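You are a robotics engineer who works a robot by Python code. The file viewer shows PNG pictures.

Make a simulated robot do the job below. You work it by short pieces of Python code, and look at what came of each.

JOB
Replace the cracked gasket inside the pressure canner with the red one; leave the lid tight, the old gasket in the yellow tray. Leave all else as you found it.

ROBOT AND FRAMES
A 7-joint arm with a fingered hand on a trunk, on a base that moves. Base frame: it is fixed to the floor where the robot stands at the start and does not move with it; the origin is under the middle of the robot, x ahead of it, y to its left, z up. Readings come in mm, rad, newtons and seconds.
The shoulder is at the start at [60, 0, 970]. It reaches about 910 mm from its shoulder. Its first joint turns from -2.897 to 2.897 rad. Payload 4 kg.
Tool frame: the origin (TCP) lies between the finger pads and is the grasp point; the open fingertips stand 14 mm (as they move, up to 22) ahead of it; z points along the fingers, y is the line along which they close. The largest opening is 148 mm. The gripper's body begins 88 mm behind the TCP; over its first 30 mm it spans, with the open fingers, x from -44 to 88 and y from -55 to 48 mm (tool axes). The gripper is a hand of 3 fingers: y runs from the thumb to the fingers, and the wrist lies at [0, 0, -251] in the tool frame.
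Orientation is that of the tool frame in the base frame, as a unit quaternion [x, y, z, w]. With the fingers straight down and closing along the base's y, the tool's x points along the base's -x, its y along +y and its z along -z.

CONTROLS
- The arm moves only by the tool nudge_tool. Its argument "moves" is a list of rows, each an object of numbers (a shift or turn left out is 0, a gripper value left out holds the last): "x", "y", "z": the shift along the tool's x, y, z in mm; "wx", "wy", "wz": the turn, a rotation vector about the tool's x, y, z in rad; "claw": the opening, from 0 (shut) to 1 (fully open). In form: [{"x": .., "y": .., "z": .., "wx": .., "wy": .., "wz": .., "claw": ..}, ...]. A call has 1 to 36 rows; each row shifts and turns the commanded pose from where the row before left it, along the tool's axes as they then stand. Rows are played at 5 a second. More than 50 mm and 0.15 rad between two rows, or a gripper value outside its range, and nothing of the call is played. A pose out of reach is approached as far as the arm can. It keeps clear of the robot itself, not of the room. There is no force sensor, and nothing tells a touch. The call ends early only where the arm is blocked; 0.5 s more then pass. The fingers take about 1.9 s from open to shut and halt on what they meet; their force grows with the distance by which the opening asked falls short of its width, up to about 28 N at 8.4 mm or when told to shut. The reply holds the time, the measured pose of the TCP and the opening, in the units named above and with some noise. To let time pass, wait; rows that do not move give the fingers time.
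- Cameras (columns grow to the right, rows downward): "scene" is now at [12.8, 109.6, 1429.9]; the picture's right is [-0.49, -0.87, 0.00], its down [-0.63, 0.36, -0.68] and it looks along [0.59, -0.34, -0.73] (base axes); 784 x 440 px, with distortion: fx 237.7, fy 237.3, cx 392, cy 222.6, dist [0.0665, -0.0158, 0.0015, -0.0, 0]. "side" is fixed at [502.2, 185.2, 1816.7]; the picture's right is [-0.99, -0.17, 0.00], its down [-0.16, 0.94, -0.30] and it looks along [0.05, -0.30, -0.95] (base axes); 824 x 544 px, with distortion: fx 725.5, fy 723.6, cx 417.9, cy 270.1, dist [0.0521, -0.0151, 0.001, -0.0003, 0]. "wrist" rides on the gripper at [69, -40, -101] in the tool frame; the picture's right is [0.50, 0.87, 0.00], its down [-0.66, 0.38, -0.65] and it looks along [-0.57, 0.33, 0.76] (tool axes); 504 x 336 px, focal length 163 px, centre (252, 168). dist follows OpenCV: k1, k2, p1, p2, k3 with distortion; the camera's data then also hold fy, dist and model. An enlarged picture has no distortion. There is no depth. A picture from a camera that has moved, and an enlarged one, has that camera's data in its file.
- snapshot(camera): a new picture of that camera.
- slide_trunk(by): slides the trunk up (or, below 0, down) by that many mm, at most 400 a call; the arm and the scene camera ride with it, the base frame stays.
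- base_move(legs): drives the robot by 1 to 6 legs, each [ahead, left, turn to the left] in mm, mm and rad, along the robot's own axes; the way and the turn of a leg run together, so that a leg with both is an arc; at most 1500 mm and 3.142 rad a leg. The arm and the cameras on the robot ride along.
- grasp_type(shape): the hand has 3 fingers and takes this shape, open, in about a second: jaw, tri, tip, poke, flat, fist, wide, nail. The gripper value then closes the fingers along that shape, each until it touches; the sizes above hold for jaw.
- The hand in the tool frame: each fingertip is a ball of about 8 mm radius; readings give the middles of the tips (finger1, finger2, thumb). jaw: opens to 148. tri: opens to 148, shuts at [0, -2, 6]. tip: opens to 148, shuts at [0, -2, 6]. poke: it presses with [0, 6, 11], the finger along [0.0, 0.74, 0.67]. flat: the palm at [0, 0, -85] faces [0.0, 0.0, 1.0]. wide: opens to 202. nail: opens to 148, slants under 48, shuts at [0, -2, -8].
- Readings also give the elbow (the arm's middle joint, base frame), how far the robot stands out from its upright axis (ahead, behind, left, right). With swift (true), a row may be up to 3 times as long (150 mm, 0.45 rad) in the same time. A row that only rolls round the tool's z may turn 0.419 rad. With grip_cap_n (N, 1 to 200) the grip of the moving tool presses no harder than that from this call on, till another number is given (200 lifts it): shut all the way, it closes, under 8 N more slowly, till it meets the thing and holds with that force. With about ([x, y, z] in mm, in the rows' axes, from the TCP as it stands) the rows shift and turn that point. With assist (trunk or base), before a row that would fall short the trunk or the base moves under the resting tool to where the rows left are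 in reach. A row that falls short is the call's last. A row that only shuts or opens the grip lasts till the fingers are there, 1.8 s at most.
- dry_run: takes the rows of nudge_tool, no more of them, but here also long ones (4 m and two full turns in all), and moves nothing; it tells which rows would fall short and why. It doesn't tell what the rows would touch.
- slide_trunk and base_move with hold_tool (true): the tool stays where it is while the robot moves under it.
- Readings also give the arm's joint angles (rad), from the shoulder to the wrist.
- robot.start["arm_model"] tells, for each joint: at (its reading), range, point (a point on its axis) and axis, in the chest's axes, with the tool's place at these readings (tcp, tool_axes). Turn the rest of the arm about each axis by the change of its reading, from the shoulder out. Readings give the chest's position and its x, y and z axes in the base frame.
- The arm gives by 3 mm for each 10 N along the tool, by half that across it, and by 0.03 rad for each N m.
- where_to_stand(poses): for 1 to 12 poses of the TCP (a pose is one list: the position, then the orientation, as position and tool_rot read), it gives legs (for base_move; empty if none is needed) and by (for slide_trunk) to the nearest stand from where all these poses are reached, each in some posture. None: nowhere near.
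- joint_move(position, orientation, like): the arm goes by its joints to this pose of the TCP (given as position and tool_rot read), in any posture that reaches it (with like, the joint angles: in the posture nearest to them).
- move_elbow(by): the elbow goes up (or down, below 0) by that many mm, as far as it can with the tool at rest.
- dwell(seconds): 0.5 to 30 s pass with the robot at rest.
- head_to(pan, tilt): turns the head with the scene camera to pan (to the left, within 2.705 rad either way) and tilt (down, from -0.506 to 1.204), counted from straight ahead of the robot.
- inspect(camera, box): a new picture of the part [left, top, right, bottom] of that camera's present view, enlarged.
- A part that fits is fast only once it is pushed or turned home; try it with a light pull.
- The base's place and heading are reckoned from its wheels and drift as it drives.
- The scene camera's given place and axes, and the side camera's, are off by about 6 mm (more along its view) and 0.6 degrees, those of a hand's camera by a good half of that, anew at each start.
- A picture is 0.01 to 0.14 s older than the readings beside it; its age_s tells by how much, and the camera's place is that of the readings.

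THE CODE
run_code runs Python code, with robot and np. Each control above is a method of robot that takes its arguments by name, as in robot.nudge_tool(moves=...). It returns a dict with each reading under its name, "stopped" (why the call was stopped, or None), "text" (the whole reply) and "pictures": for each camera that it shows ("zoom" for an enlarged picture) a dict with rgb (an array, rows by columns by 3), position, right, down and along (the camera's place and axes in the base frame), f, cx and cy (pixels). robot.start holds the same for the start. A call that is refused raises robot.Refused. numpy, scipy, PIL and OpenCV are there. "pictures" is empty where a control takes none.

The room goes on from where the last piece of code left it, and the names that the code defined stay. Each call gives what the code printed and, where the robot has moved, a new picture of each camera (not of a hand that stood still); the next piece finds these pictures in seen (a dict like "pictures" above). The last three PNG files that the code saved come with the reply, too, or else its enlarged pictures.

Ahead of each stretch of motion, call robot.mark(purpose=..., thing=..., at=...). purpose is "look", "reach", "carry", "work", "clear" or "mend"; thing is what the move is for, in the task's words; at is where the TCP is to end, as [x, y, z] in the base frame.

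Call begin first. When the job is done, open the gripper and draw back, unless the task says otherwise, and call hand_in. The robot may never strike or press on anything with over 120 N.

Request:
begin()

```text
The code runs in /workdir/runs/start0.
time_s: 0.0
position: [260.2, -218.7, 1067.6]
tool_rot: [0.0, 1.0, 0.0, 0.0]
width: 147.8
shape: jaw
fingertips: [[70.8, 41.2, 5.4], [-70.3, 40.6, 5.7], [-0.2, -81.6, 6.5]]
joint angles: [-0.131, -0.29, -0.749, 1.841, -0.195, 1.517, -2.157]
elbow: [-7.9, -33.2, 1300.5]
trunk travel left (down, up): [-405.0, 185.0]
robot x, y, heading: [2.7, -1.0, 0.0]
stands out: [342.0, 285.0, 306.0, 310.0]
chest position: [-0.2, -0.7, 969.0]
chest axes: [[1.0, 0.0, 0.0], [0.0, 1.0, 0.0], [0.0, 0.0, 1.0]]
head pan, tilt: [-0.517, 0.819]
at 0 s; pictures: scene, wrist, side
```

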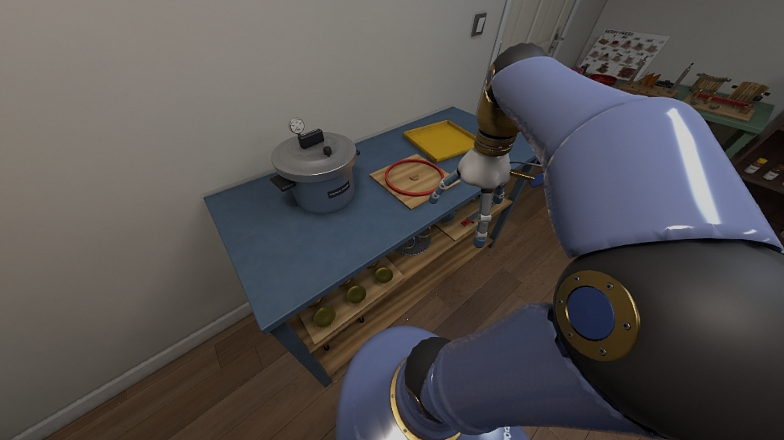

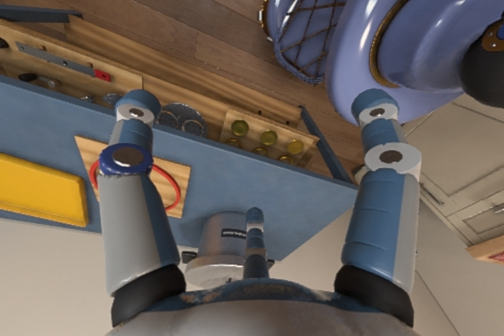

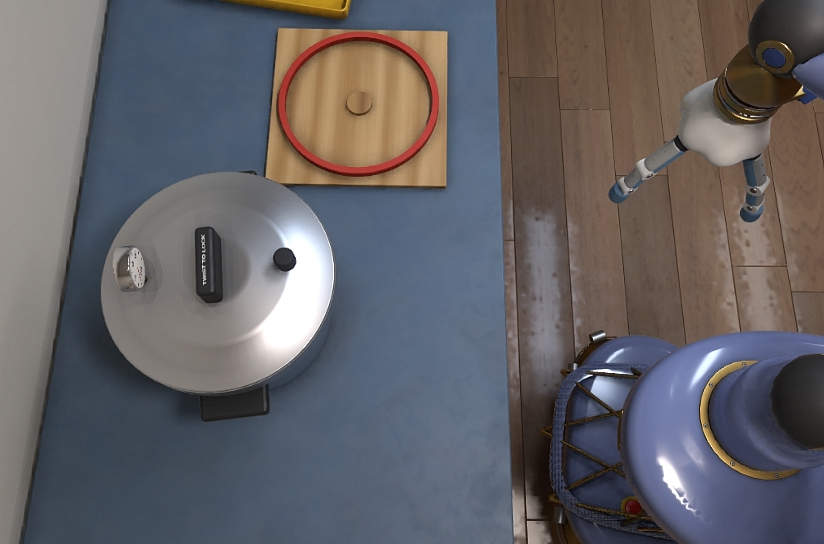

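```python
import numpy as np, cv2, json
from PIL import Image
print(robot.start.keys())
print(robot.start['arm_model'])
for k,v in robot.start['pictures'].items():
    print(k,{a:b for a,b in v.items() if a!='rgb'})
def save(p,name): Image.fromarray(np.asarray(p['rgb']).astype(np.uint8)).save(name)
z1=robot.inspect(camera='scene',box=[250,100,390,220])['pictures']['zoom']; save(z1,'z1.png')
z2=robot.inspect(camera='side',box=[80,150,360,430])['pictures']['zoom']; save(z2,'z2.png')
z3=robot.inspect(camera='scene',box=[360,105,500,215])['pictures']['zoom']; save(z3,'z3.png')
for z in (z1,z2,z3): print({a:b for a,b in z.items() if a!='rgb'}, z['rgb'].shape)
```

```text
dict_keys(['stopped', 'text', 'time_s', 'position', 'tool_rot', 'width', 'shape', 'fingertips', 'joint angles', 'elbow', 'trunk travel left (down, up)', 'robot x, y, heading', 'stands out', 'chest position', 'chest axes', 'head pan, tilt', 'pictures', 'arm_model'])
{'at': [-0.13003, -0.29007, -0.74892, 1.84167, -0.19618, 1.51634, -2.15775], 'range': [[-2.86234, 2.86234], [-1.46608, 2.05949], [-2.56563, 2.56563], [0.03491, 2.56563], [-2.86234, 2.86234], [-2.00713, 2.00713], [-3.00197, 3.00197]], 'point': [[60.0, 0.0, -161.7], [60.0, 0.0, 0.2], [31.4, -3.8, 97.0], [-6.8, -33.8, 330.4], [77.0, -98.1, 360.5], [259.8, -219.6, 348.5], [259.8, -219.6, 278.5]], 'axis': [[0.0, 0.0, -1.0], [-0.1297, 0.9915, 0.0], [-0.2835, -0.0371, 0.9582], [0.5518, 0.8109, 0.1947], [0.8315, -0.5528, -0.0545], [0.5536, 0.8328, 0.0001], [-0.0001, 0.0002, -1.0]], 'slides': [False, False, False, False, False, False, False], 'tcp': [259.8, -219.6, 97.8], 'tool_axes': [[-1.0, -0.0002, 0.0001], [-0.0002, 1.0, 0.0002], [-0.0001, 0.0002, -1.0]]}
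scene {'position': array([  12.8,  109.6, 1429.9]), 'right': array([-0.4938, -0.8696,  0.    ]), 'down': array([-0.6349,  0.3605, -0.6834]), 'along': array([ 0.5943, -0.3374, -0.7301]), 'f': 237.7, 'cx': 392.0, 'cy': 222.6, 'fy': 237.3, 'dist': array([ 0.0665, -0.0158,  0.0015, -0.    ,  0.    ]), 'model': 'radial', 'age_s': 0.03}
wrist {'position': array([ 191.5, -259.6, 1167.3]), 'right': array([-5.001e-01,  8.660e-01, -3.000e-04]), 'down': array([0.6556, 0.3788, 0.6533]), 'along': array([ 0.5658,  0.3265, -0.7572]), 'f': 163.2, 'cx': 252.0, 'cy': 168.0, 'age_s': 0.04}
side {'position': array([ 502.2,  185.2, 1816.7]), 'right': array([-0.986 , -0.1667,  0.    ]), 'down': array([-0.1589,  0.9399, -0.3021]), 'along': array([ 0.0504, -0.2979, -0.9533]), 'f': 725.5, 'cx': 417.9, 'cy': 270.1, 'fy': 723.6, 'dist': array([ 0.0521, -0.0151,  0.001 , -0.0003,  0.    ]), 'model': 'radial', 'age_s': 0.035}
{'position': array([  12.8,  109.6, 1429.9]), 'right': array([-0.4938, -0.8696,  0.    ]), 'down': array([-0.6349,  0.3605, -0.6834]), 'along': array([ 0.5943, -0.3374, -0.7301]), 'f': 889.1, 'cx': 655.7, 'cy': 453.0, 'age_s': 0.03} (443, 784, 3)
{'position': array([ 502.2,  185.2, 1816.7]), 'right': array([-0.986 , -0.1667,  0.    ]), 'down': array([-0.1589,  0.9399, -0.3021]), 'along': array([ 0.0504, -0.2979, -0.9533]), 'f': 1406.6, 'cx': 791.8, 'cy': 233.0, 'age_s': 0.035} (543, 824, 3)
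{'position': array([  12.8,  109.6, 1429.9]), 'right': array([-0.4938, -0.8696,  0.    ]), 'down': array([-0.6349,  0.3605, -0.6834]), 'along': array([ 0.5943, -0.3374, -0.7301]), 'f': 970.4, 'cx': 239.4, 'cy': 474.2, 'age_s': 0.03} (443, 784, 3)
at 0 s; pictures: z1.png, z2.png, z3.png
```

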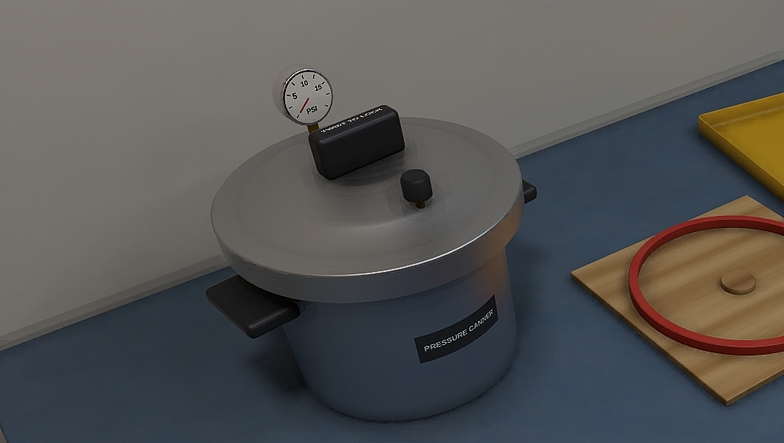

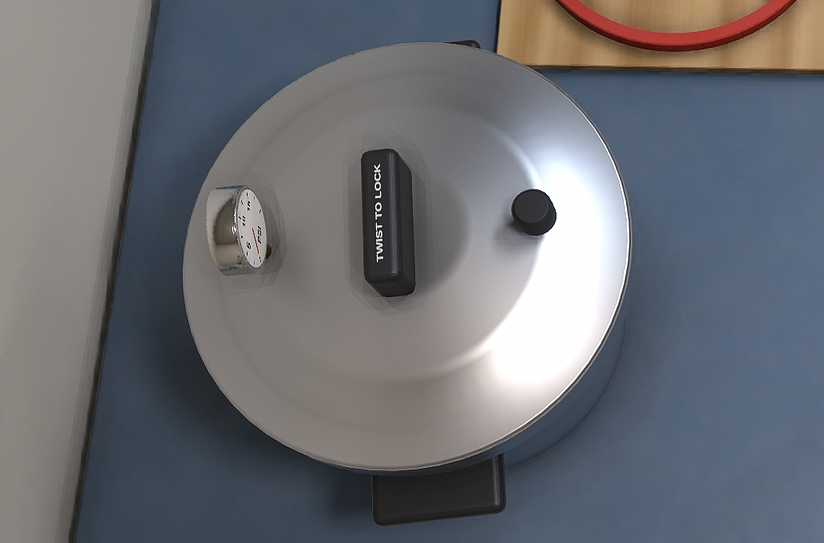

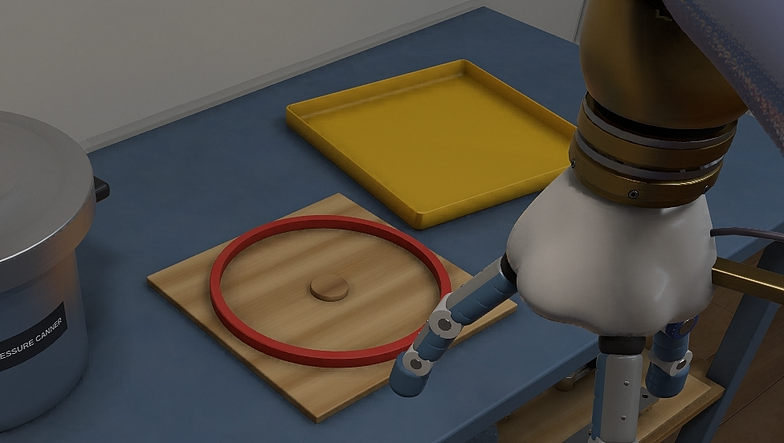

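```python
def ray(p,u,v):
    x=(u-p['cx'])/p['f']; y=(v-p['cy'])/p.get('fy',p['f'])
    if 'dist' in p:
        K=np.array([[p['f'],0,p['cx']],[0,p['fy'],p['cy']],[0,0,1]])
        x,y=cv2.undistortPoints(np.array([[[u,v]]],float),K,np.array(p['dist'],float))[0,0]
    d=x*np.array(p['right'])+y*np.array(p['down'])+np.array(p['along'])
    return np.array(p['position'],float),d/np.linalg.norm(d)
def onz(p,u,v,z):
    o,d=ray(p,u,v); return o+d*(z-o[2])/d[2]
def tri(*obs):
    A=np.zeros((3,3));b=np.zeros(3);R=[]
    for p,u,v in obs:
        o,d=ray(p,u,v);M=np.eye(3)-np.outer(d,d);A+=M;b+=M@o;R.append((o,M))
    X=np.linalg.solve(A,b)
    return X.round(1),[round(float(np.linalg.norm(M@(X-o))),1) for o,M in R]
def proj(p,X):
    X=np.atleast_2d(np.array(X,float))-np.array(p['position'])
    x=X@np.array(p['right']);y=X@np.array(p['down']);z=X@np.array(p['along'])
    x=x/z;y=y/z
    if 'dist' in p:
        k1,k2,p1,p2,k3=p['dist'];r2=x*x+y*y;c=1+k1*r2+k2*r2*r2+k3*r2**3
        x,y=x*c+2*p1*x*y+p2*(r2+2*x*x),y*c+p1*(r2+2*y*y)+2*p2*x*y
    return np.stack([p['cx']+p['f']*x,p['cy']+p.get('fy',p['f'])*y],1)
def zoom(cam,box,name=None):
    z=robot.inspect(camera=cam,box=box)['pictures']['zoom']
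    if name: save(z,name)
    return z
a1=zoom('scene',[270,112,360,168],'a1.png')
a2=zoom('side',[130,210,290,320],'a2.png')
a3=zoom('side',[200,0,500,200],'a3.png')
```

```text
at 0 s; pictures: a1.png, a2.png, a3.png
```

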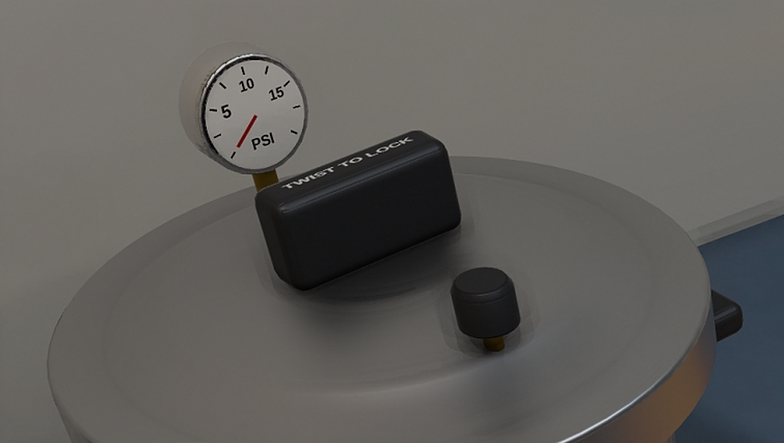

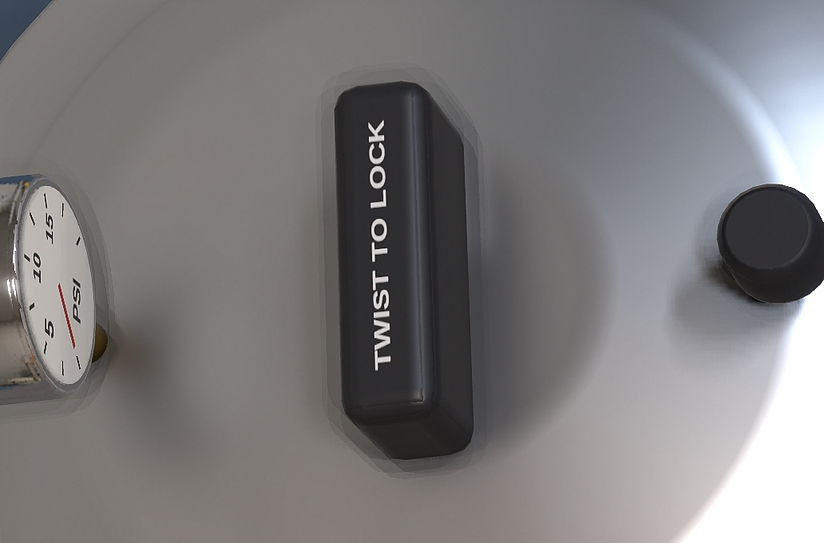

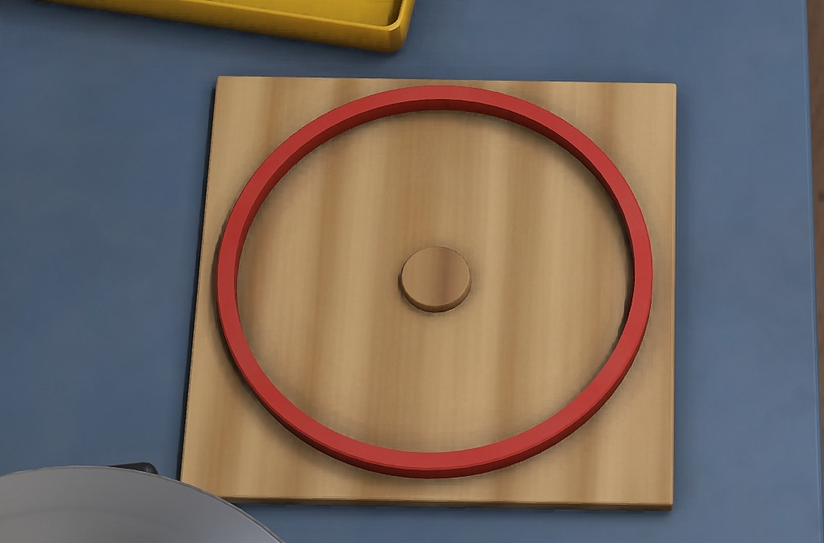

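```python
print('T start',tri((a1,285,187),(a2,383,368)))
print('K end',tri((a1,410,139),(a2,376,122)))
print('weight top',tri((a1,482,280),(a2,766,227)))
print('gauge ctr',tri((a1,255,115),(a2,60,285)))
print('board c near-left(+y,-x)',tri((z3,317,417),(a3,673,504)))
print('board c +y,+x',tri((z3,148,277),(a3,181,481)))
print('board c -y,+x',tri((z3,338,193),(a3,218,76)))
print('board c -y,-x',tri((z3,517,305),(a3,676,84)))
print('knob',tri((z3,329,285),(a3,436,276)))
print('tray corner',tri((z3,418,213),(a3,397,28)))
S=robot.start['pictures']
print('table corner', onz(S['scene'],262,329,820),onz(S['scene'],204,197,820))
```

```text
T start (array([ 763.7,    5. , 1070.2]), [0.9, 0.9])
K end (array([ 779.9,  -50.4, 1069.7]), [1.0, 1.0])
weight top (array([ 693.8,  -46.9, 1050. ]), [1.2, 1.2])
gauge ctr (array([ 839.9,   -2.3, 1066.5]), [0.7, 0.7])
board c near-left(+y,-x) (array([ 534.6, -265.4,  821.7]), [2.2, 2.2])
board c +y,+x (array([ 803.5, -229.5,  823. ]), [1.4, 1.4])
board c -y,+x (array([ 841.2, -491.2,  823.8]), [2.4, 2.4])
board c -y,-x (array([ 574.3, -533.5,  820.8]), [2.9, 2.9])
knob (array([ 688.1, -378. ,  830. ]), [2.3, 2.3])
tray corner (array([ 739.8, -529. ,  840.5]), [2.1, 2.1])
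table corner [357.43725244 276.73190963 820.        ] [975.49687874 378.3270972  820.        ]
at 0 s; pictures: none, as the robot has not moved
```

```python
from scipy.optimize import least_squares
def circ(pts):
    pts=np.array(pts)[:,:2]
    r=least_squares(lambda q:np.hypot(*(pts-q[:2]).T)-q[2],[*pts.mean(0),100])
    return r.x.round(1),round(float(np.std(r.fun)),2)
def overlay(p,curves,name,sc=1):
    im=np.ascontiguousarray(np.asarray(p['rgb']).astype(np.uint8)).copy()
    if sc!=1: im=cv2.resize(im,None,fx=sc,fy=sc,interpolation=cv2.INTER_CUBIC)
    for C,col in curves:
        for u,v in proj(p,C):
            if np.isfinite(u) and abs(u)<5000 and abs(v)<5000: cv2.circle(im,(int(round(u*sc)),int(round(v*sc))),1,col,-1)
    Image.fromarray(im).save(name)
def ring(c,r,z,n=90):
    t=np.linspace(0,2*np.pi,n,endpoint=False);return np.stack([c[0]+r*np.cos(t),c[1]+r*np.sin(t),z+0*t],1)
lid_side=[(183,285),(190,215),(240,122),(310,68),(410,42),(500,55),(570,101),(615,170),(629,240),(615,310),(570,385),(500,440),(390,470),(300,451),(230,400),(195,340)]
lid_sc=[(211,215),(228,177),(270,148),(430,119),(480,133),(515,160),(521,185),(505,218),(460,250),(400,269),(330,277),(270,270),(230,251)]
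for z in (990,1000,1005,1010,1015,1020):
    print(z,circ([onz(z2,u,v,z) for u,v in lid_side]),circ([onz(z1,u,v,z) for u,v in lid_sc]))
im=a3['rgb'].astype(int)
m=((im[...,0]>130)&(im[...,1]<85)&(im[...,2]<85)).astype(np.uint8)
print(m.sum())
g1=zoom('side',[270,60,340,140],'g1.png')
g2=zoom('side',[320,140,400,190],'g2.png')
g3=zoom('scene',[380,150,450,205],'g3.png')
```

```text
990 (array([778.8, -26.1, 136.8]), 0.71) (array([799.3, -28.3, 140.9]), 0.94)
1000 (array([775.4, -23.6, 135.2]), 0.7) (array([781.5, -25.2, 137.7]), 0.92)
1005 (array([773.8, -22.3, 134.3]), 0.7) (array([772.5, -23.6, 136.1]), 0.91)
1010 (array([772.1, -21. , 133.5]), 0.7) (array([763.6, -22.1, 134.5]), 0.9)
1015 (array([770.4, -19.8, 132.7]), 0.69) (array([754.6, -20.5, 132.9]), 0.89)
1020 (array([768.8, -18.5, 131.8]), 0.69) (array([745.7, -18.9, 131.3]), 0.88)
20214
at 0 s; pictures: g1.png, g2.png, g3.png
```

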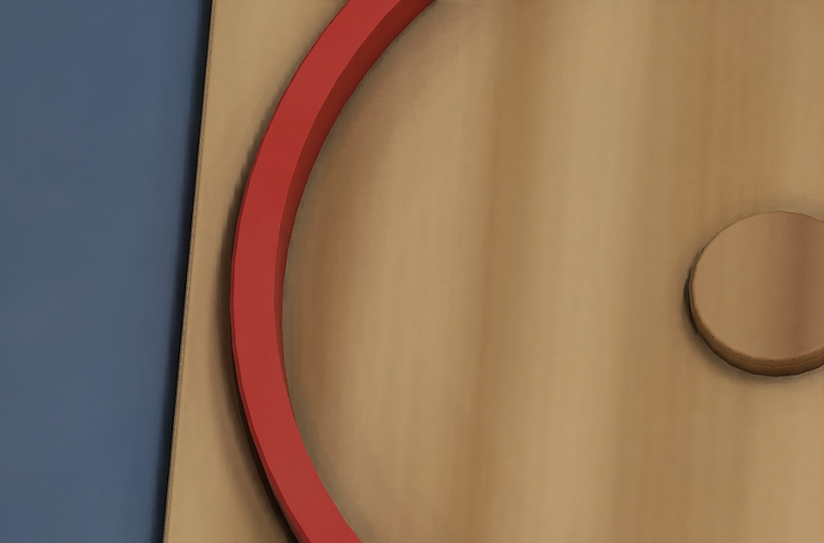

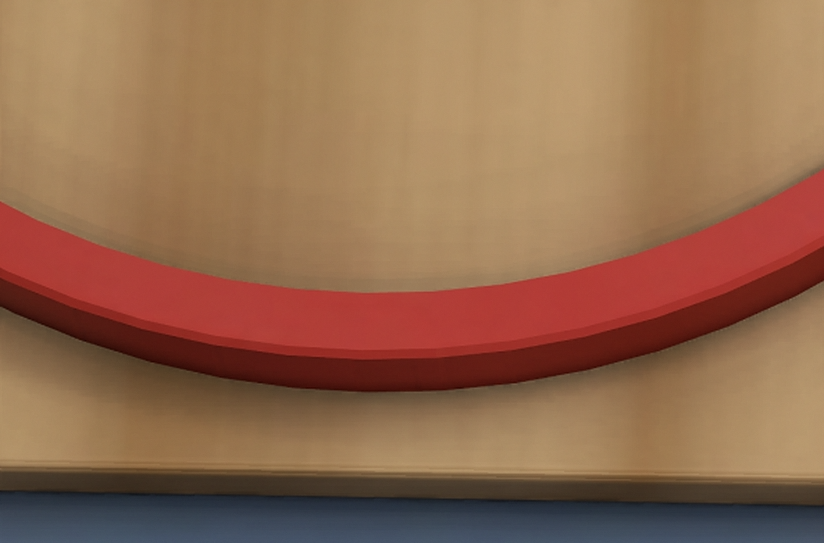

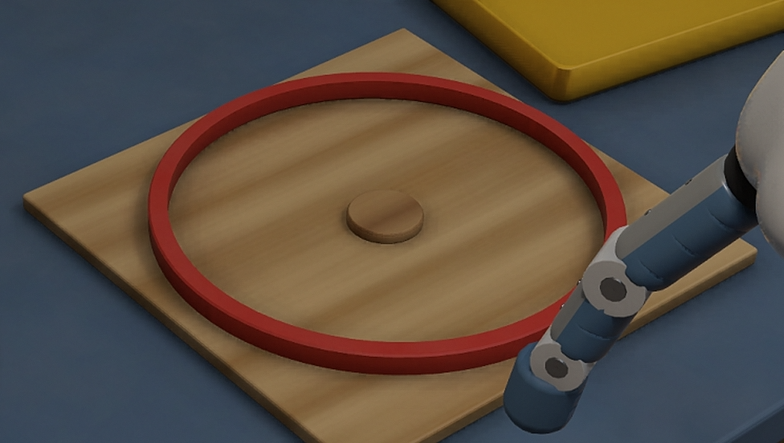

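```python
# gasket top outer (far half) & inner (near half)
def edge_pts(p,mask):
    cs,h=cv2.findContours(mask,cv2.RETR_CCOMP,cv2.CHAIN_APPROX_NONE)
    cs=sorted(cs,key=len)[::-1]
    return cs[0][:,0],cs[1][:,0]
im=a3['rgb'].astype(int)
m=((im[...,0]>1.9*im[...,1])&(im[...,0]>60)).astype(np.uint8)
o,i=edge_pts(a3,m)
for z in (830,834,838):
    print(z,'outer far',circ([onz(a3,u,v,z) for u,v in o if v<250]),'inner near',circ([onz(a3,u,v,z) for u,v in i if v>310]))
for z in (818,822,826):
    print(z,'outer near bottom',circ([onz(a3,u,v,z) for u,v in o if v>330]),'inner far bottom',circ([onz(a3,u,v,z) for u,v in i if v<230]))
print(onz(g2,380,293,834),onz(g2,380,350,834),onz(g2,380,358,833),onz(g2,380,391,822))
print(onz(g2,380,470,822),onz(g2,380,497,814))
for z in (830,834,838):
    print(z,circ([onz(g3,u,v,z) for u,v in [(149,205),(170,148),(230,103),(300,78),(380,72),(470,84),(550,120),(605,165)]]))
print('tray',[onz(z3,u,v,840).round() for u,v in [(287,106),(463,60),(418,213),(577,126)]])
print('pot handle',[onz(z2,u,v,960).round() for u,v in [(375,522),(505,510)]], tri((z1,252,328),(z2,503,508)),tri((z1,207,291),(z2,376,520)))
b1=zoom('scene',[400,110,490,170],'b1.png')
b2=zoom('side',[150,330,350,440],'b2.png')
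b3=zoom('scene',[265,150,365,220],'b3.png')
```

```text
830 outer far (array([ 690. , -378.1,  123.1]), 0.19) inner near (array([ 690.2, -378.7,  113.1]), 0.2)
834 outer far (array([ 689.2, -375.8,  122.7]), 0.19) inner near (array([ 689.4, -376.4,  112.6]), 0.2)
838 outer far (array([ 688.5, -373.5,  122.2]), 0.19) inner near (array([ 688.6, -374.1,  112.2]), 0.2)
818 outer near bottom (array([ 689.9, -380.3,  123.3]), 0.57) inner far bottom (array([ 689.7, -379.1,  114.6]), 0.34)
822 outer near bottom (array([ 689.1, -378. ,  122.8]), 0.57) inner far bottom (array([ 689. , -376.9,  114.2]), 0.34)
826 outer near bottom (array([ 688.4, -375.8,  122.4]), 0.57) inner far bottom (array([ 688.2, -374.6,  113.7]), 0.34)
[ 670.31129955 -265.52892552  834.        ] [ 668.58427092 -256.68415897  834.        ] [ 668.51164503 -255.89475974  833.        ] [ 669.36405426 -255.66826953  822.        ]
[ 666.96444436 -243.37895997  822.        ] [ 667.46671848 -242.61165915  814.        ]
830 (array([ 695.4, -385.8,  123.8]), 0.87)
834 (array([ 690.9, -382.4,  123. ]), 0.87)
838 (array([ 686.3, -379.1,  122.2]), 0.86)
tray [array([1029., -538.,  840.]), array([1024., -821.,  840.]), array([ 741., -533.,  840.]), array([ 804., -826.,  840.])]
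pot handle [array([764., 138., 960.]), array([688., 119., 960.])] (array([690.8, 116. , 956.1]), [1.3, 1.3]) (array([764.8, 137.3, 955.2]), [0.4, 0.4])
at 0 s; pictures: b1.png, b2.png, b3.png
```

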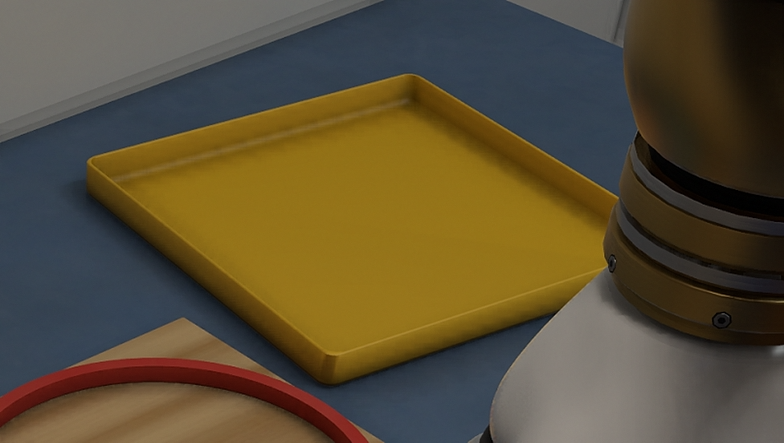

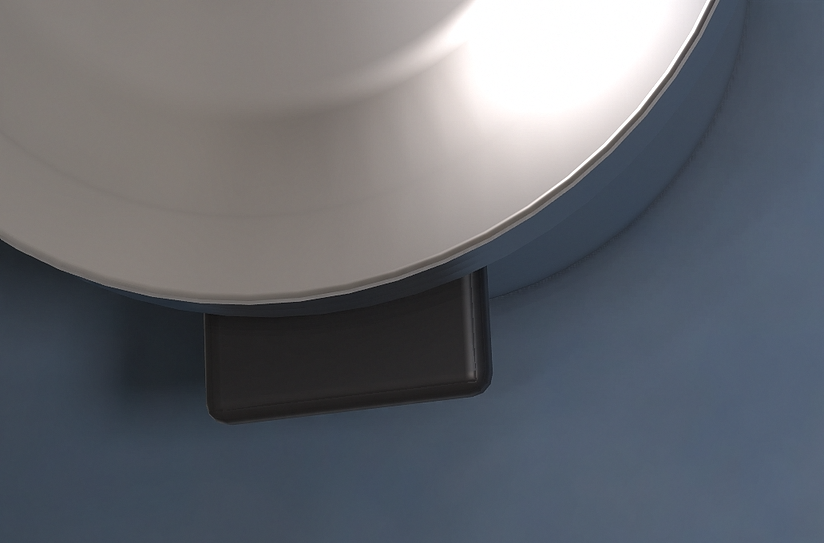

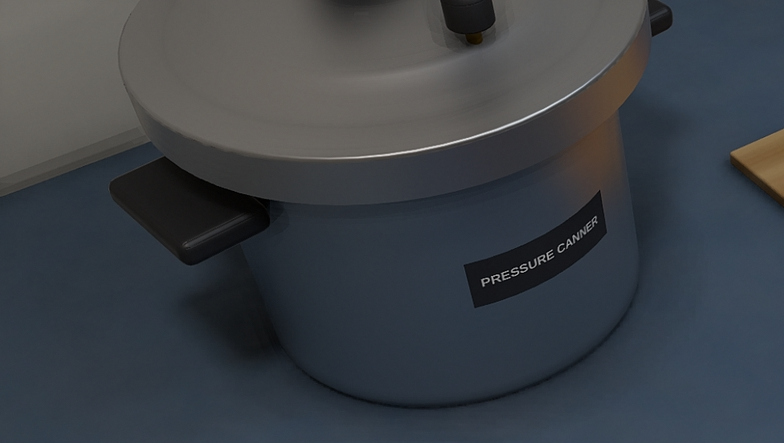

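```python
sd=S['side'];sc=S['scene'];wr=S['wrist']
e1=onz(sd,496,5,814);e2=onz(sd,513,540,814);print(e1,e2,np.degrees(np.arctan2(*(e2-e1)[1::-1])))
print('back',onz(sd,106,5,814),onz(sd,26,540,814))
print('corners',onz(sc,262,329,814),onz(sc,204,197,814),onz(sc,453,106,814))
from scipy.spatial.transform import Rotation as Rot
def down(yaw):
    # tool y along base direction yaw+90deg, fingers down
    return Rot.from_euler('z',yaw)*Rot.from_quat([0,1,0,0])
def P(p,R): return [float(x) for x in p]+[float(x) for x in R.as_quat()]
for name,poses in dict(lid=[P([773,-23,1050],down(np.radians(-74)))],lidup=[P([773,-23,1050],down(np.radians(-74))),P([773,-23,1120],down(np.radians(-74)))],gask=[P([570,-378,826],down(np.radians(-74)))],tray=[P([765,-680,826],down(np.radians(-74)))]).items():
    print(name,robot.where_to_stand(poses=poses)['text'])
c1=zoom('scene',[250,220,470,400],'c1.png')
c2=zoom('side',[480,300,824,544],'c2.png')
c3=zoom('wrist',[150,0,450,200],'c3.png')
```

```text
[ 505.47870226 -597.22329264  814.        ] [373.60750728 211.53147159 814.        ] 99.26084297533811
back [1126.68037591 -488.40936925  814.        ] [987.12617664 311.2175779  814.        ]
corners [360.82768286 278.3760996  814.        ] [984.96758094 380.97074793 814.        ] [ 1209.98648789 -1017.38317335   814.        ]
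lid legs: [[150.0, 0.0, 0.0]]
by: 100.0
lidup legs: None
by: None
gask legs: [[75.0, -75.0, 0.0]]
by: 100.0
tray legs: [[225.0, -450.0, 0.0]]
by: 100.0
at 0 s; pictures: scene, wrist, side, c1.png, c2.png, c3.png
```

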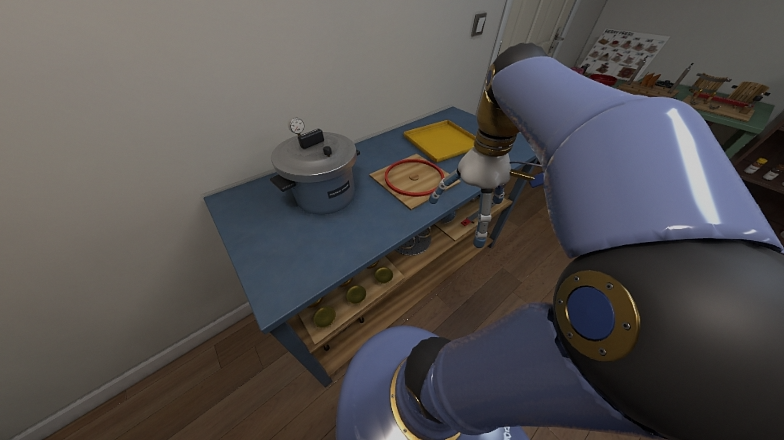

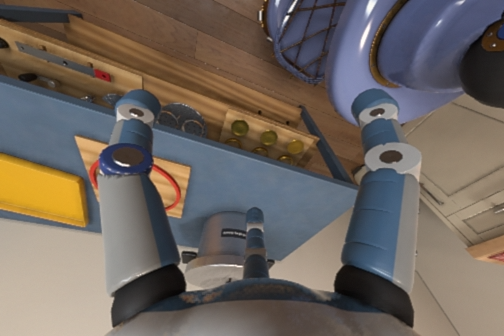

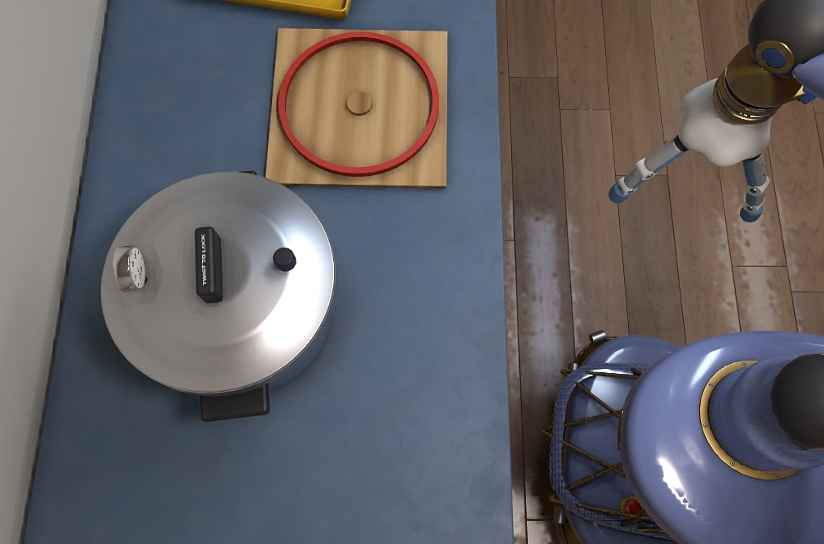

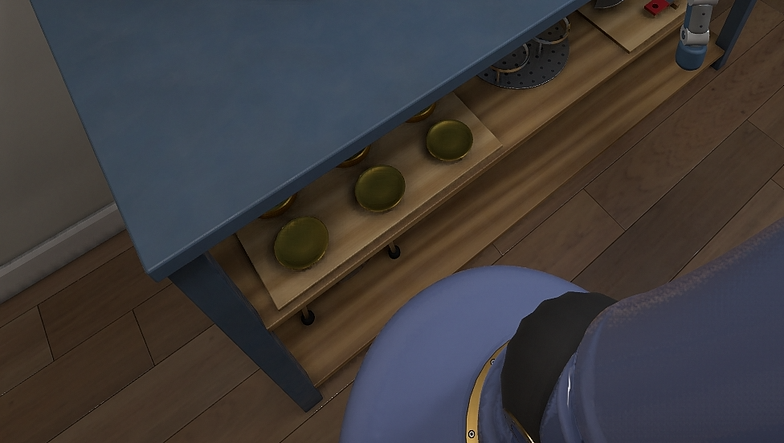

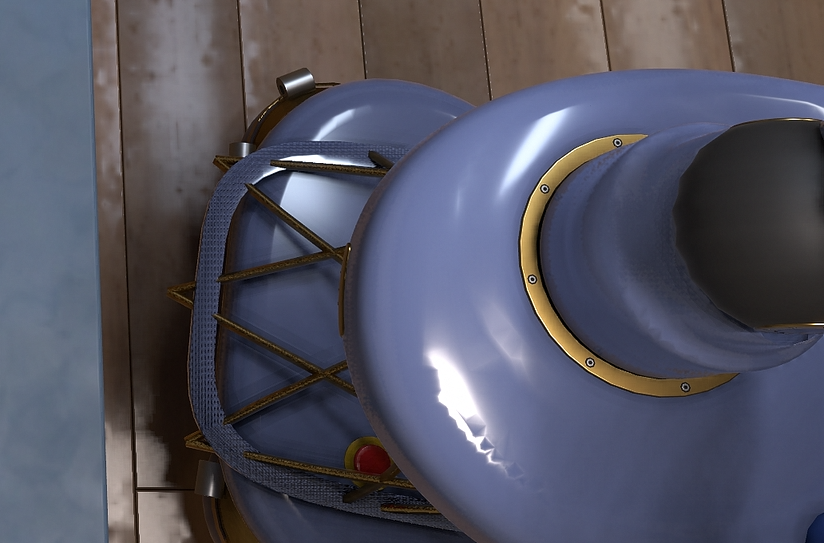

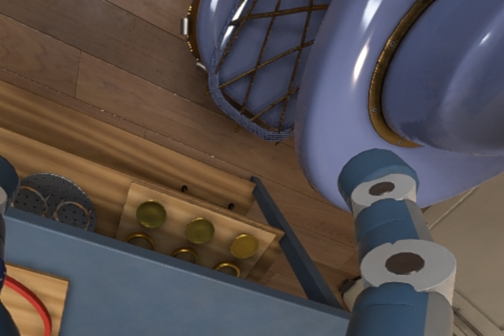

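```python
n=np.array([0.987,0.161,0]);tt=np.array([-0.161,0.987,0])
for nm,r in dict(cyl1=tri((c2,295,82),(c3,186,28)),cyl2=tri((c2,240,150),(c3,200,63)),knot=tri((c2,170,293),(c3,232,122)),
   shelfc=tri((c1,279,309),(c3,280,232)),board2=tri((c1,503,146),(c3,131,182)),leg=tri((c1,320,400),(c3,255,178))).items():
    print(nm,r,round(r[0]@n))
for u,v in [(305,411),(322,402)]: X=onz(c1,u,v,0);print(X,X@n)
X=onz(c1,719,69,0);print(X,X@n)
for z in (100,200,300,400): print(z,onz(c2,188,350,z))
print(robot.start['text'])
```

```text
cyl1 (array([ 143.9, -245.8,  138.8]), [4.8, 4.8]) 102
cyl2 (array([ 188.1, -168.8,  114.1]), [6.0, 6.0]) 158
knot (array([256.4,  -3.4, 178.4]), [2.5, 2.5]) 253
shelfc (array([390.9, 213.2, 479.8]), [5.1, 5.1]) 420
board2 (array([ 471.2, -217.3,  466.8]), [1.5, 1.5]) 430
leg (array([376. , 245.4,  29.2]), [1.3, 1.3]) 411
[379.21159634 280.25190569   0.        ] 419.402402401712
[376.99134763 245.48563604   0.        ] 411.61364751622307
[  593.81303002 -1066.02971866     0.        ] 414.4626759205862
100 [222.02269535  40.32902187 100.        ]
200 [238.34338648  48.76794411 200.        ]
300 [254.66407761  57.20686635 300.        ]
400 [270.98476874  65.64578859 400.        ]
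time_s: 0.0
position: [260.2, -218.7, 1067.6]
tool_rot: [0.0, 1.0, 0.0, 0.0]
width: 147.8
shape: jaw
fingertips: [[70.8, 41.2, 5.4], [-70.3, 40.6, 5.7], [-0.2, -81.6, 6.5]]
joint angles: [-0.131, -0.29, -0.749, 1.841, -0.195, 1.517, -2.157]
elbow: [-7.9, -33.2, 1300.5]
trunk travel left (down, up): [-405.0, 185.0]
robot x, y, heading: [2.7, -1.0, 0.0]
stands out: [342.0, 285.0, 306.0, 310.0]
chest position: [-0.2, -0.7, 969.0]
chest axes: [[1.0, 0.0, 0.0], [0.0, 1.0, 0.0], [0.0, 0.0, 1.0]]
head pan, tilt: [-0.517, 0.819]
at 0 s; pictures: none, as the robot has not moved
```

```python
st=robot.start
def rows_between(p0,R0,p1,R1,step=45,rstep=0.14,claw=None,n=None):
    p0=np.array(p0,float);p1=np.array(p1,float)
    rv=(R0.inv()*R1).as_rotvec()
    if n is None: n=int(max(1,np.ceil(np.linalg.norm(p1-p0)/step),np.ceil(np.linalg.norm(rv)/rstep)))
    rows=[];R=R0
    for i in range(n):
        d=R.inv().apply((p1-p0)/n);w=rv/n
        r=dict(x=float(d[0]),y=float(d[1]),z=float(d[2]),wx=float(w[0]),wy=float(w[1]),wz=float(w[2]))
        if claw is not None: r['claw']=float(claw)
        rows.append(r);R=R*Rot.from_rotvec(w)
    return rows
p0=np.array(st['position']);R0=Rot.from_quat(st['tool_rot'])
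for dz in (0,150,200):
  for d in (600,620,635,650):
    h=np.sqrt(d*d-dz*dz)
    p1=np.array([60+h,0,969+dz-251])
    r=robot.dry_run(moves=rows_between(p0,R0,p1,down(np.radians(-74)),n=1))
    print(dz,d,r['text'][:400].replace('\n',' | '))
h1=zoom('side',[170,215,250,315],'h1.png')
```

```text
0 600 every row is in reach | fingertips at the last pose, as now bent (base frame): [[679.0, 79.0, 712.0], [719.0, -58.0, 712.0], [581.0, -23.0, 712.0]]
0 620 every row is in reach | fingertips at the last pose, as now bent (base frame): [[699.0, 79.0, 712.0], [739.0, -58.0, 712.0], [601.0, -23.0, 712.0]]
0 635 every row is in reach | fingertips at the last pose, as now bent (base frame): [[714.0, 79.0, 712.0], [754.0, -58.0, 712.0], [616.0, -23.0, 712.0]]
0 650 every row is in reach | fingertips at the last pose, as now bent (base frame): [[729.0, 79.0, 712.0], [769.0, -58.0, 712.0], [631.0, -23.0, 712.0]]
150 600 every row is in reach | fingertips at the last pose, as now bent (base frame): [[660.0, 79.0, 862.0], [699.0, -58.0, 862.0], [562.0, -23.0, 862.0]]
150 620 every row is in reach | fingertips at the last pose, as now bent (base frame): [[681.0, 79.0, 862.0], [720.0, -58.0, 862.0], [582.0, -23.0, 862.0]]
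150 635 every row is in reach | fingertips at the last pose, as now bent (base frame): [[696.0, 79.0, 862.0], [736.0, -58.0, 862.0], [598.0, -23.0, 862.0]]
150 650 every row is in reach | fingertips at the last pose, as now bent (base frame): [[712.0, 79.0, 862.0], [751.0, -58.0, 862.0], [613.0, -23.0, 862.0]]
200 600 every row is in reach | fingertips at the last pose, as now bent (base frame): [[645.0, 79.0, 912.0], [684.0, -58.0, 912.0], [546.0, -23.0, 912.0]]
200 620 every row is in reach | fingertips at the last pose, as now bent (base frame): [[666.0, 79.0, 912.0], [705.0, -58.0, 912.0], [568.0, -23.0, 912.0]]
200 635 every row is in reach | fingertips at the last pose, as now bent (base frame): [[682.0, 79.0, 912.0], [721.0, -58.0, 912.0], [583.0, -23.0, 912.0]]
200 650 every row is in reach | fingertips at the last pose, as now bent (base frame): [[698.0, 79.0, 912.0], [737.0, -58.0, 912.0], [599.0, -23.0, 912.0]]
at 0 s; pictures: scene, wrist, side, h1.png
```

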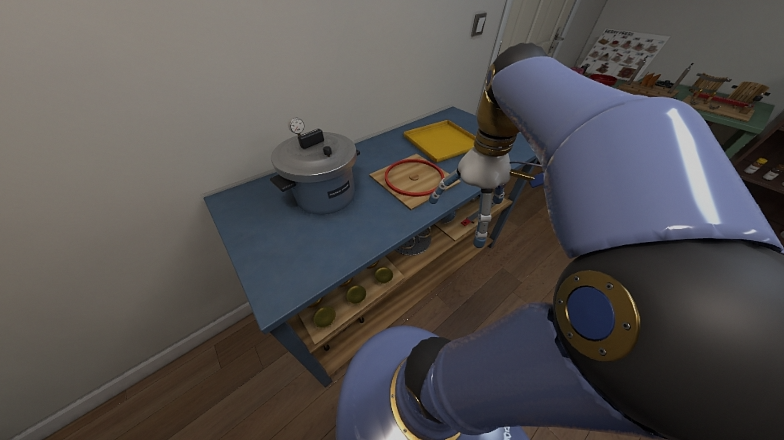

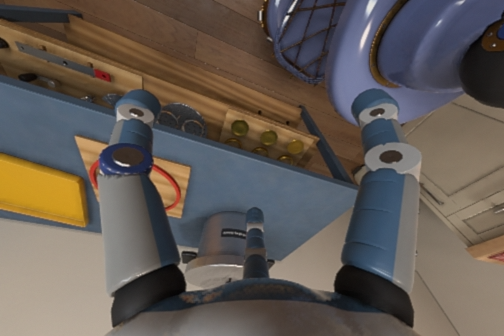

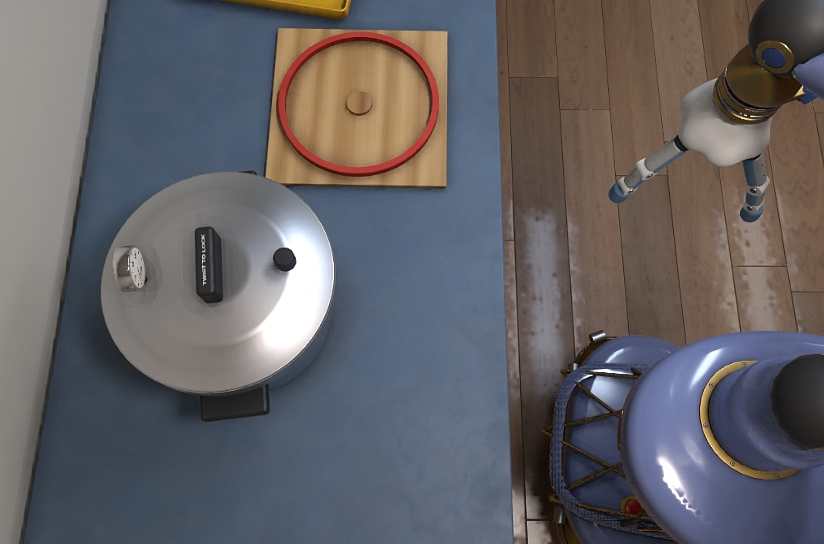

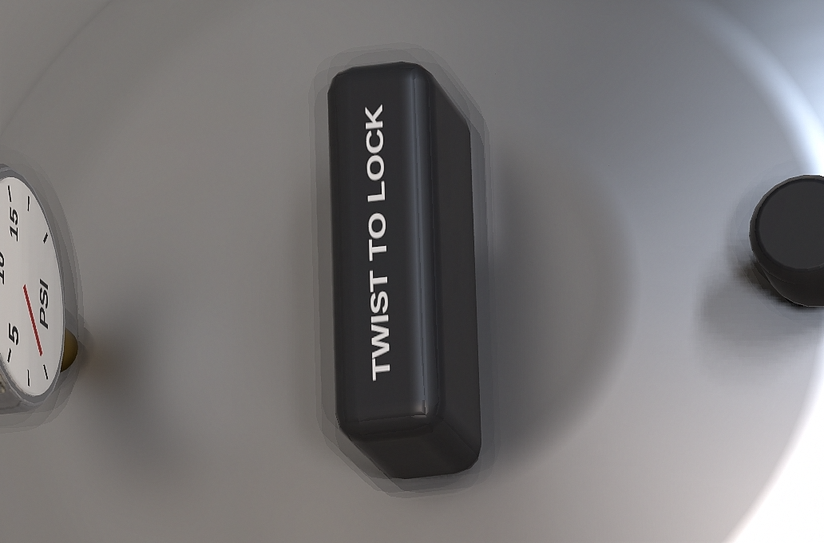

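```python
for nm,(u,v) in dict(tl=(329,75),tr=(432,68),bl=(337,432),br=(442,428)).items(): print(nm,onz(h1,u,v,1066).round(1))
for z in (1020,1025,1030): print(z,onz(h1,481,465,z).round(1),onz(h1,470,120,z).round(1))
print(tri((a1,303,291),(h1,476,471)),tri((a1,461,224),(h1,470,120)))
print(robot.where_to_stand(poses=[P([773,-23,1050],down(np.radians(-74))),P([600,-330,826],down(np.radians(-74)))])['text'])
robot.mark(purpose='reach',thing='pressure canner lid',at=[773,-23,1047])
r=robot.base_move(legs=[[178,-299,0]]);print(r['text'])
if not r['stopped']:
    r=robot.slide_trunk(by=170);print(r['text'])
```

```text
tl [ 791.9  -55.6 1066. ]
tr [ 771.7  -60.6 1066. ]
bl [ 770.9   17.3 1066. ]
br [ 750.7   13.  1066. ]
1020 [ 755.9    8.9 1020. ] [ 777.1  -65.4 1020. ]
1025 [ 754.3   10.  1025. ] [ 775.4  -63.8 1025. ]
1030 [ 752.7   11.1 1030. ] [ 773.7  -62.3 1030. ]
(array([ 752.7,   11.6, 1032.4]), [1.4, 1.4]) (array([ 772.6,  -62. , 1033. ]), [0.6, 0.6])
legs: [[150.0, 0.0, 0.0]]
by: 100.0
time_s: 2.5
position: [434.4, -521.4, 1067.1]
tool_rot: [0.001, 1.0, 0.0, 0.0]
width: 147.8
shape: jaw
fingertips: [[70.8, 41.2, 5.4], [-70.3, 40.6, 5.7], [-0.2, -81.6, 6.5]]
joint angles: [-0.131, -0.29, -0.749, 1.841, -0.195, 1.517, -2.157]
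elbow: [171.6, -333.8, 1301.7]
trunk travel left (down, up): [-405.0, 185.0]
robot x, y, heading: [172.5, -299.1, -0.003]
stands out: [343.0, 338.0, 319.0, 320.0]
chest position: [175.7, -299.8, 970.6]
chest axes: [[1.0, -0.0025, -0.0001], [0.0025, 1.0, 0.0003], [0.0001, -0.0003, 1.0]]
head pan, tilt: [-0.517, 0.819]
time_s: 5.1
position: [434.8, -519.0, 1236.2]
tool_rot: [0.001, 1.0, 0.0, 0.0]
width: 147.8
shape: jaw
fingertips: [[70.8, 41.2, 5.4], [-70.3, 40.6, 5.7], [-0.2, -81.6, 6.5]]
joint angles: [-0.131, -0.29, -0.749, 1.84, -0.195, 1.518, -2.157]
elbow: [167.9, -332.6, 1470.9]
trunk travel left (down, up): [-575.0, 15.0]
robot x, y, heading: [172.3, -298.7, -0.003]
stands out: [342.0, 338.0, 318.0, 320.0]
chest position: [175.5, -300.4, 1138.0]
chest axes: [[1.0, -0.0025, 0.0], [0.0025, 1.0, 0.0], [0.0, 0.0, 1.0]]
head pan, tilt: [-0.517, 0.819]
at 5 s; pictures: scene, wrist, side
```

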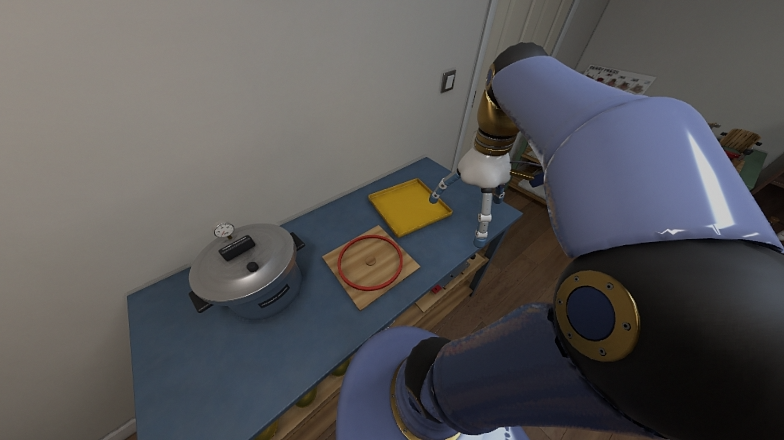

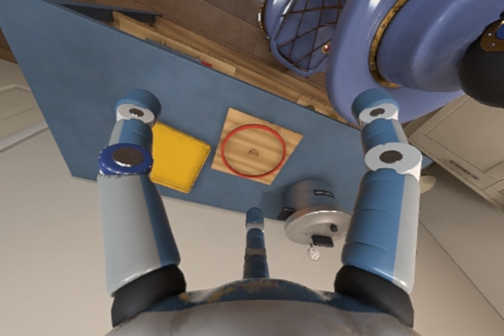

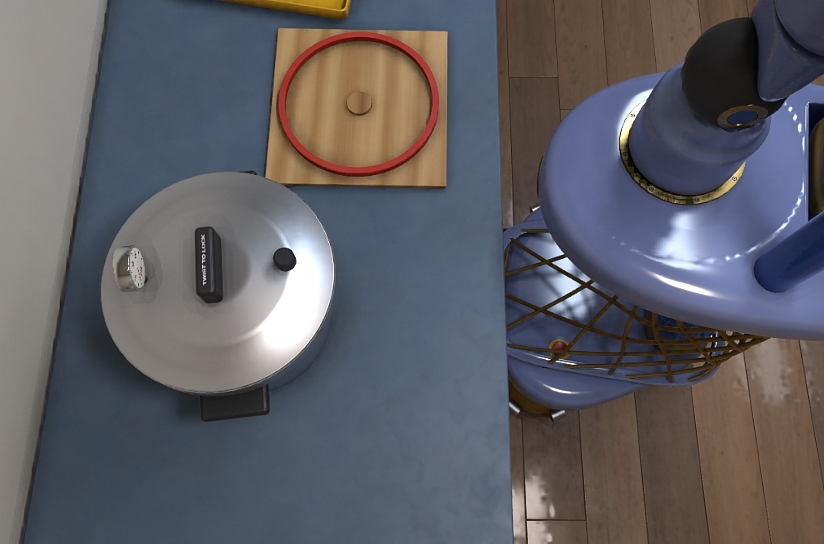

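```python
cur=r
d1=zoom('scene',[200,215,290,280],'d1.png')
d2=zoom('wrist',[275,190,365,270],'d2.png')
d3=zoom('scene',[355,170,465,245],'d3.png')
```

```text
at 5 s; pictures: d1.png, d2.png, d3.png
```

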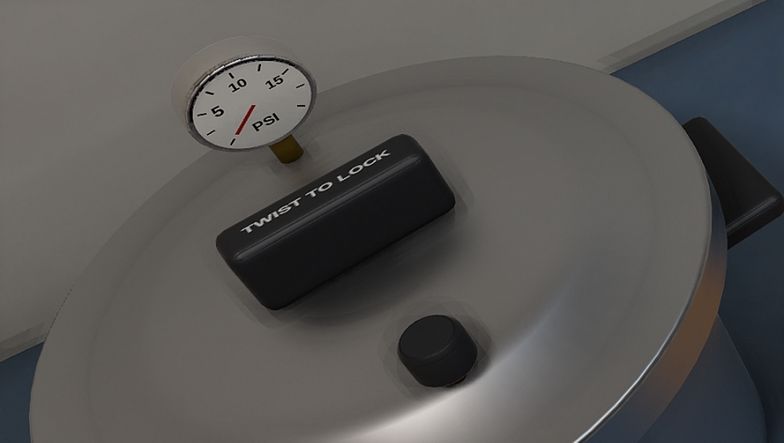

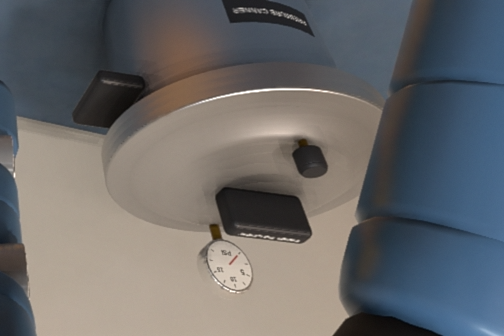

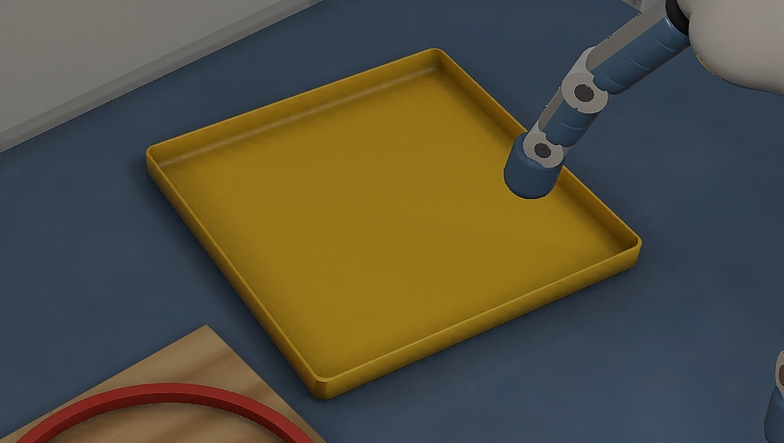

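```python
print('T',tri((d1,244,230),(a2,383,368)),tri((d1,244,230),(a1,285,187)))
print('K',tri((d1,388,153),(a2,376,122)),tri((d1,388,153),(a1,410,139)))
print('W',tri((d1,430,340),(a2,766,227)),tri((d1,430,340),(d2,315,168)),tri((a2,766,227),(d2,315,168)))
print('G',tri((d1,252,106),(a2,60,285)),tri((d1,252,106),(d2,230,264)),tri((a2,60,285),(d2,230,264)))
print('tray',[onz(d3,u,v,840).round() for u,v in [(146,150),(436,46),(643,240),(322,381)]],tri((d3,322,379),(a3,397,28)))
print('board',tri((d3,207,325),(a3,218,76)))
def state(r): return np.array(r['position'],float),Rot.from_quat(r['tool_rot'])
def path_rows(p0,R0,wps,step=45,rstep=0.14):
    # wps: list of (p,R,claw or None[,step])
    rows=[]
    for w in wps:
        p,R,c=w[:3]; s=w[3] if len(w)>3 else step
        rows+=rows_between(p0,R0,p,R,step=s,rstep=rstep,claw=c);p0,R0=np.array(p,float),R
    return rows
p0,R0=state(cur)
yawL=np.radians(-73.8)
rows=path_rows(p0,R0,[([768,-35,1125],down(yawL),0.42)])
print(len(rows),robot.dry_run(moves=rows)['text'])
rows=path_rows(p0,R0,[([770,-27,1110],down(yawL),0.42)])
print(len(rows),robot.dry_run(moves=rows)['text'])
```

```text
T (array([ 763. ,    7.1, 1068. ]), [2.1, 2.1]) (array([ 752.9,    5.5, 1075.5]), [0.1, 0.1])
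K (array([ 779.4,  -48.4, 1066.3]), [2.4, 2.4]) (array([ 767.5,  -49.1, 1075.4]), [0.5, 0.5])
W (array([ 692.7,  -44.5, 1044.8]), [3.3, 3.3]) (array([ 686.1,  -43.6, 1049.4]), [0.5, 0.5]) (array([ 690.3,  -43.9, 1050.3]), [3.6, 3.6])
G (array([ 8.3930e+02, -3.0000e-01,  1.0641e+03]), [2.3, 2.3]) (array([8.3680e+02, 8.0000e-01, 1.0645e+03]), [0.3, 0.3]) (array([ 8.3820e+02, -6.0000e-01,  1.0659e+03]), [2.0, 2.0])
tray [array([1021., -531.,  840.]), array([1021., -820.,  840.]), array([ 733., -819.,  840.]), array([ 733., -530.,  840.])] (array([ 743.4, -536.1,  828. ]), [0.4, 0.4])
board (array([ 845.2, -495.8,  812. ]), [0.6, 0.6])
14 every row is in reach
fingertips at the last pose, as now bent (base frame): [[788.0, 43.0, 1121.0], [827.0, -93.0, 1121.0], [689.0, -59.0, 1121.0]]
14 every row is in reach
fingertips at the last pose, as now bent (base frame): [[789.0, 51.0, 1106.0], [829.0, -85.0, 1106.0], [691.0, -51.0, 1106.0]]
at 5 s; pictures: scene, wrist, side
```

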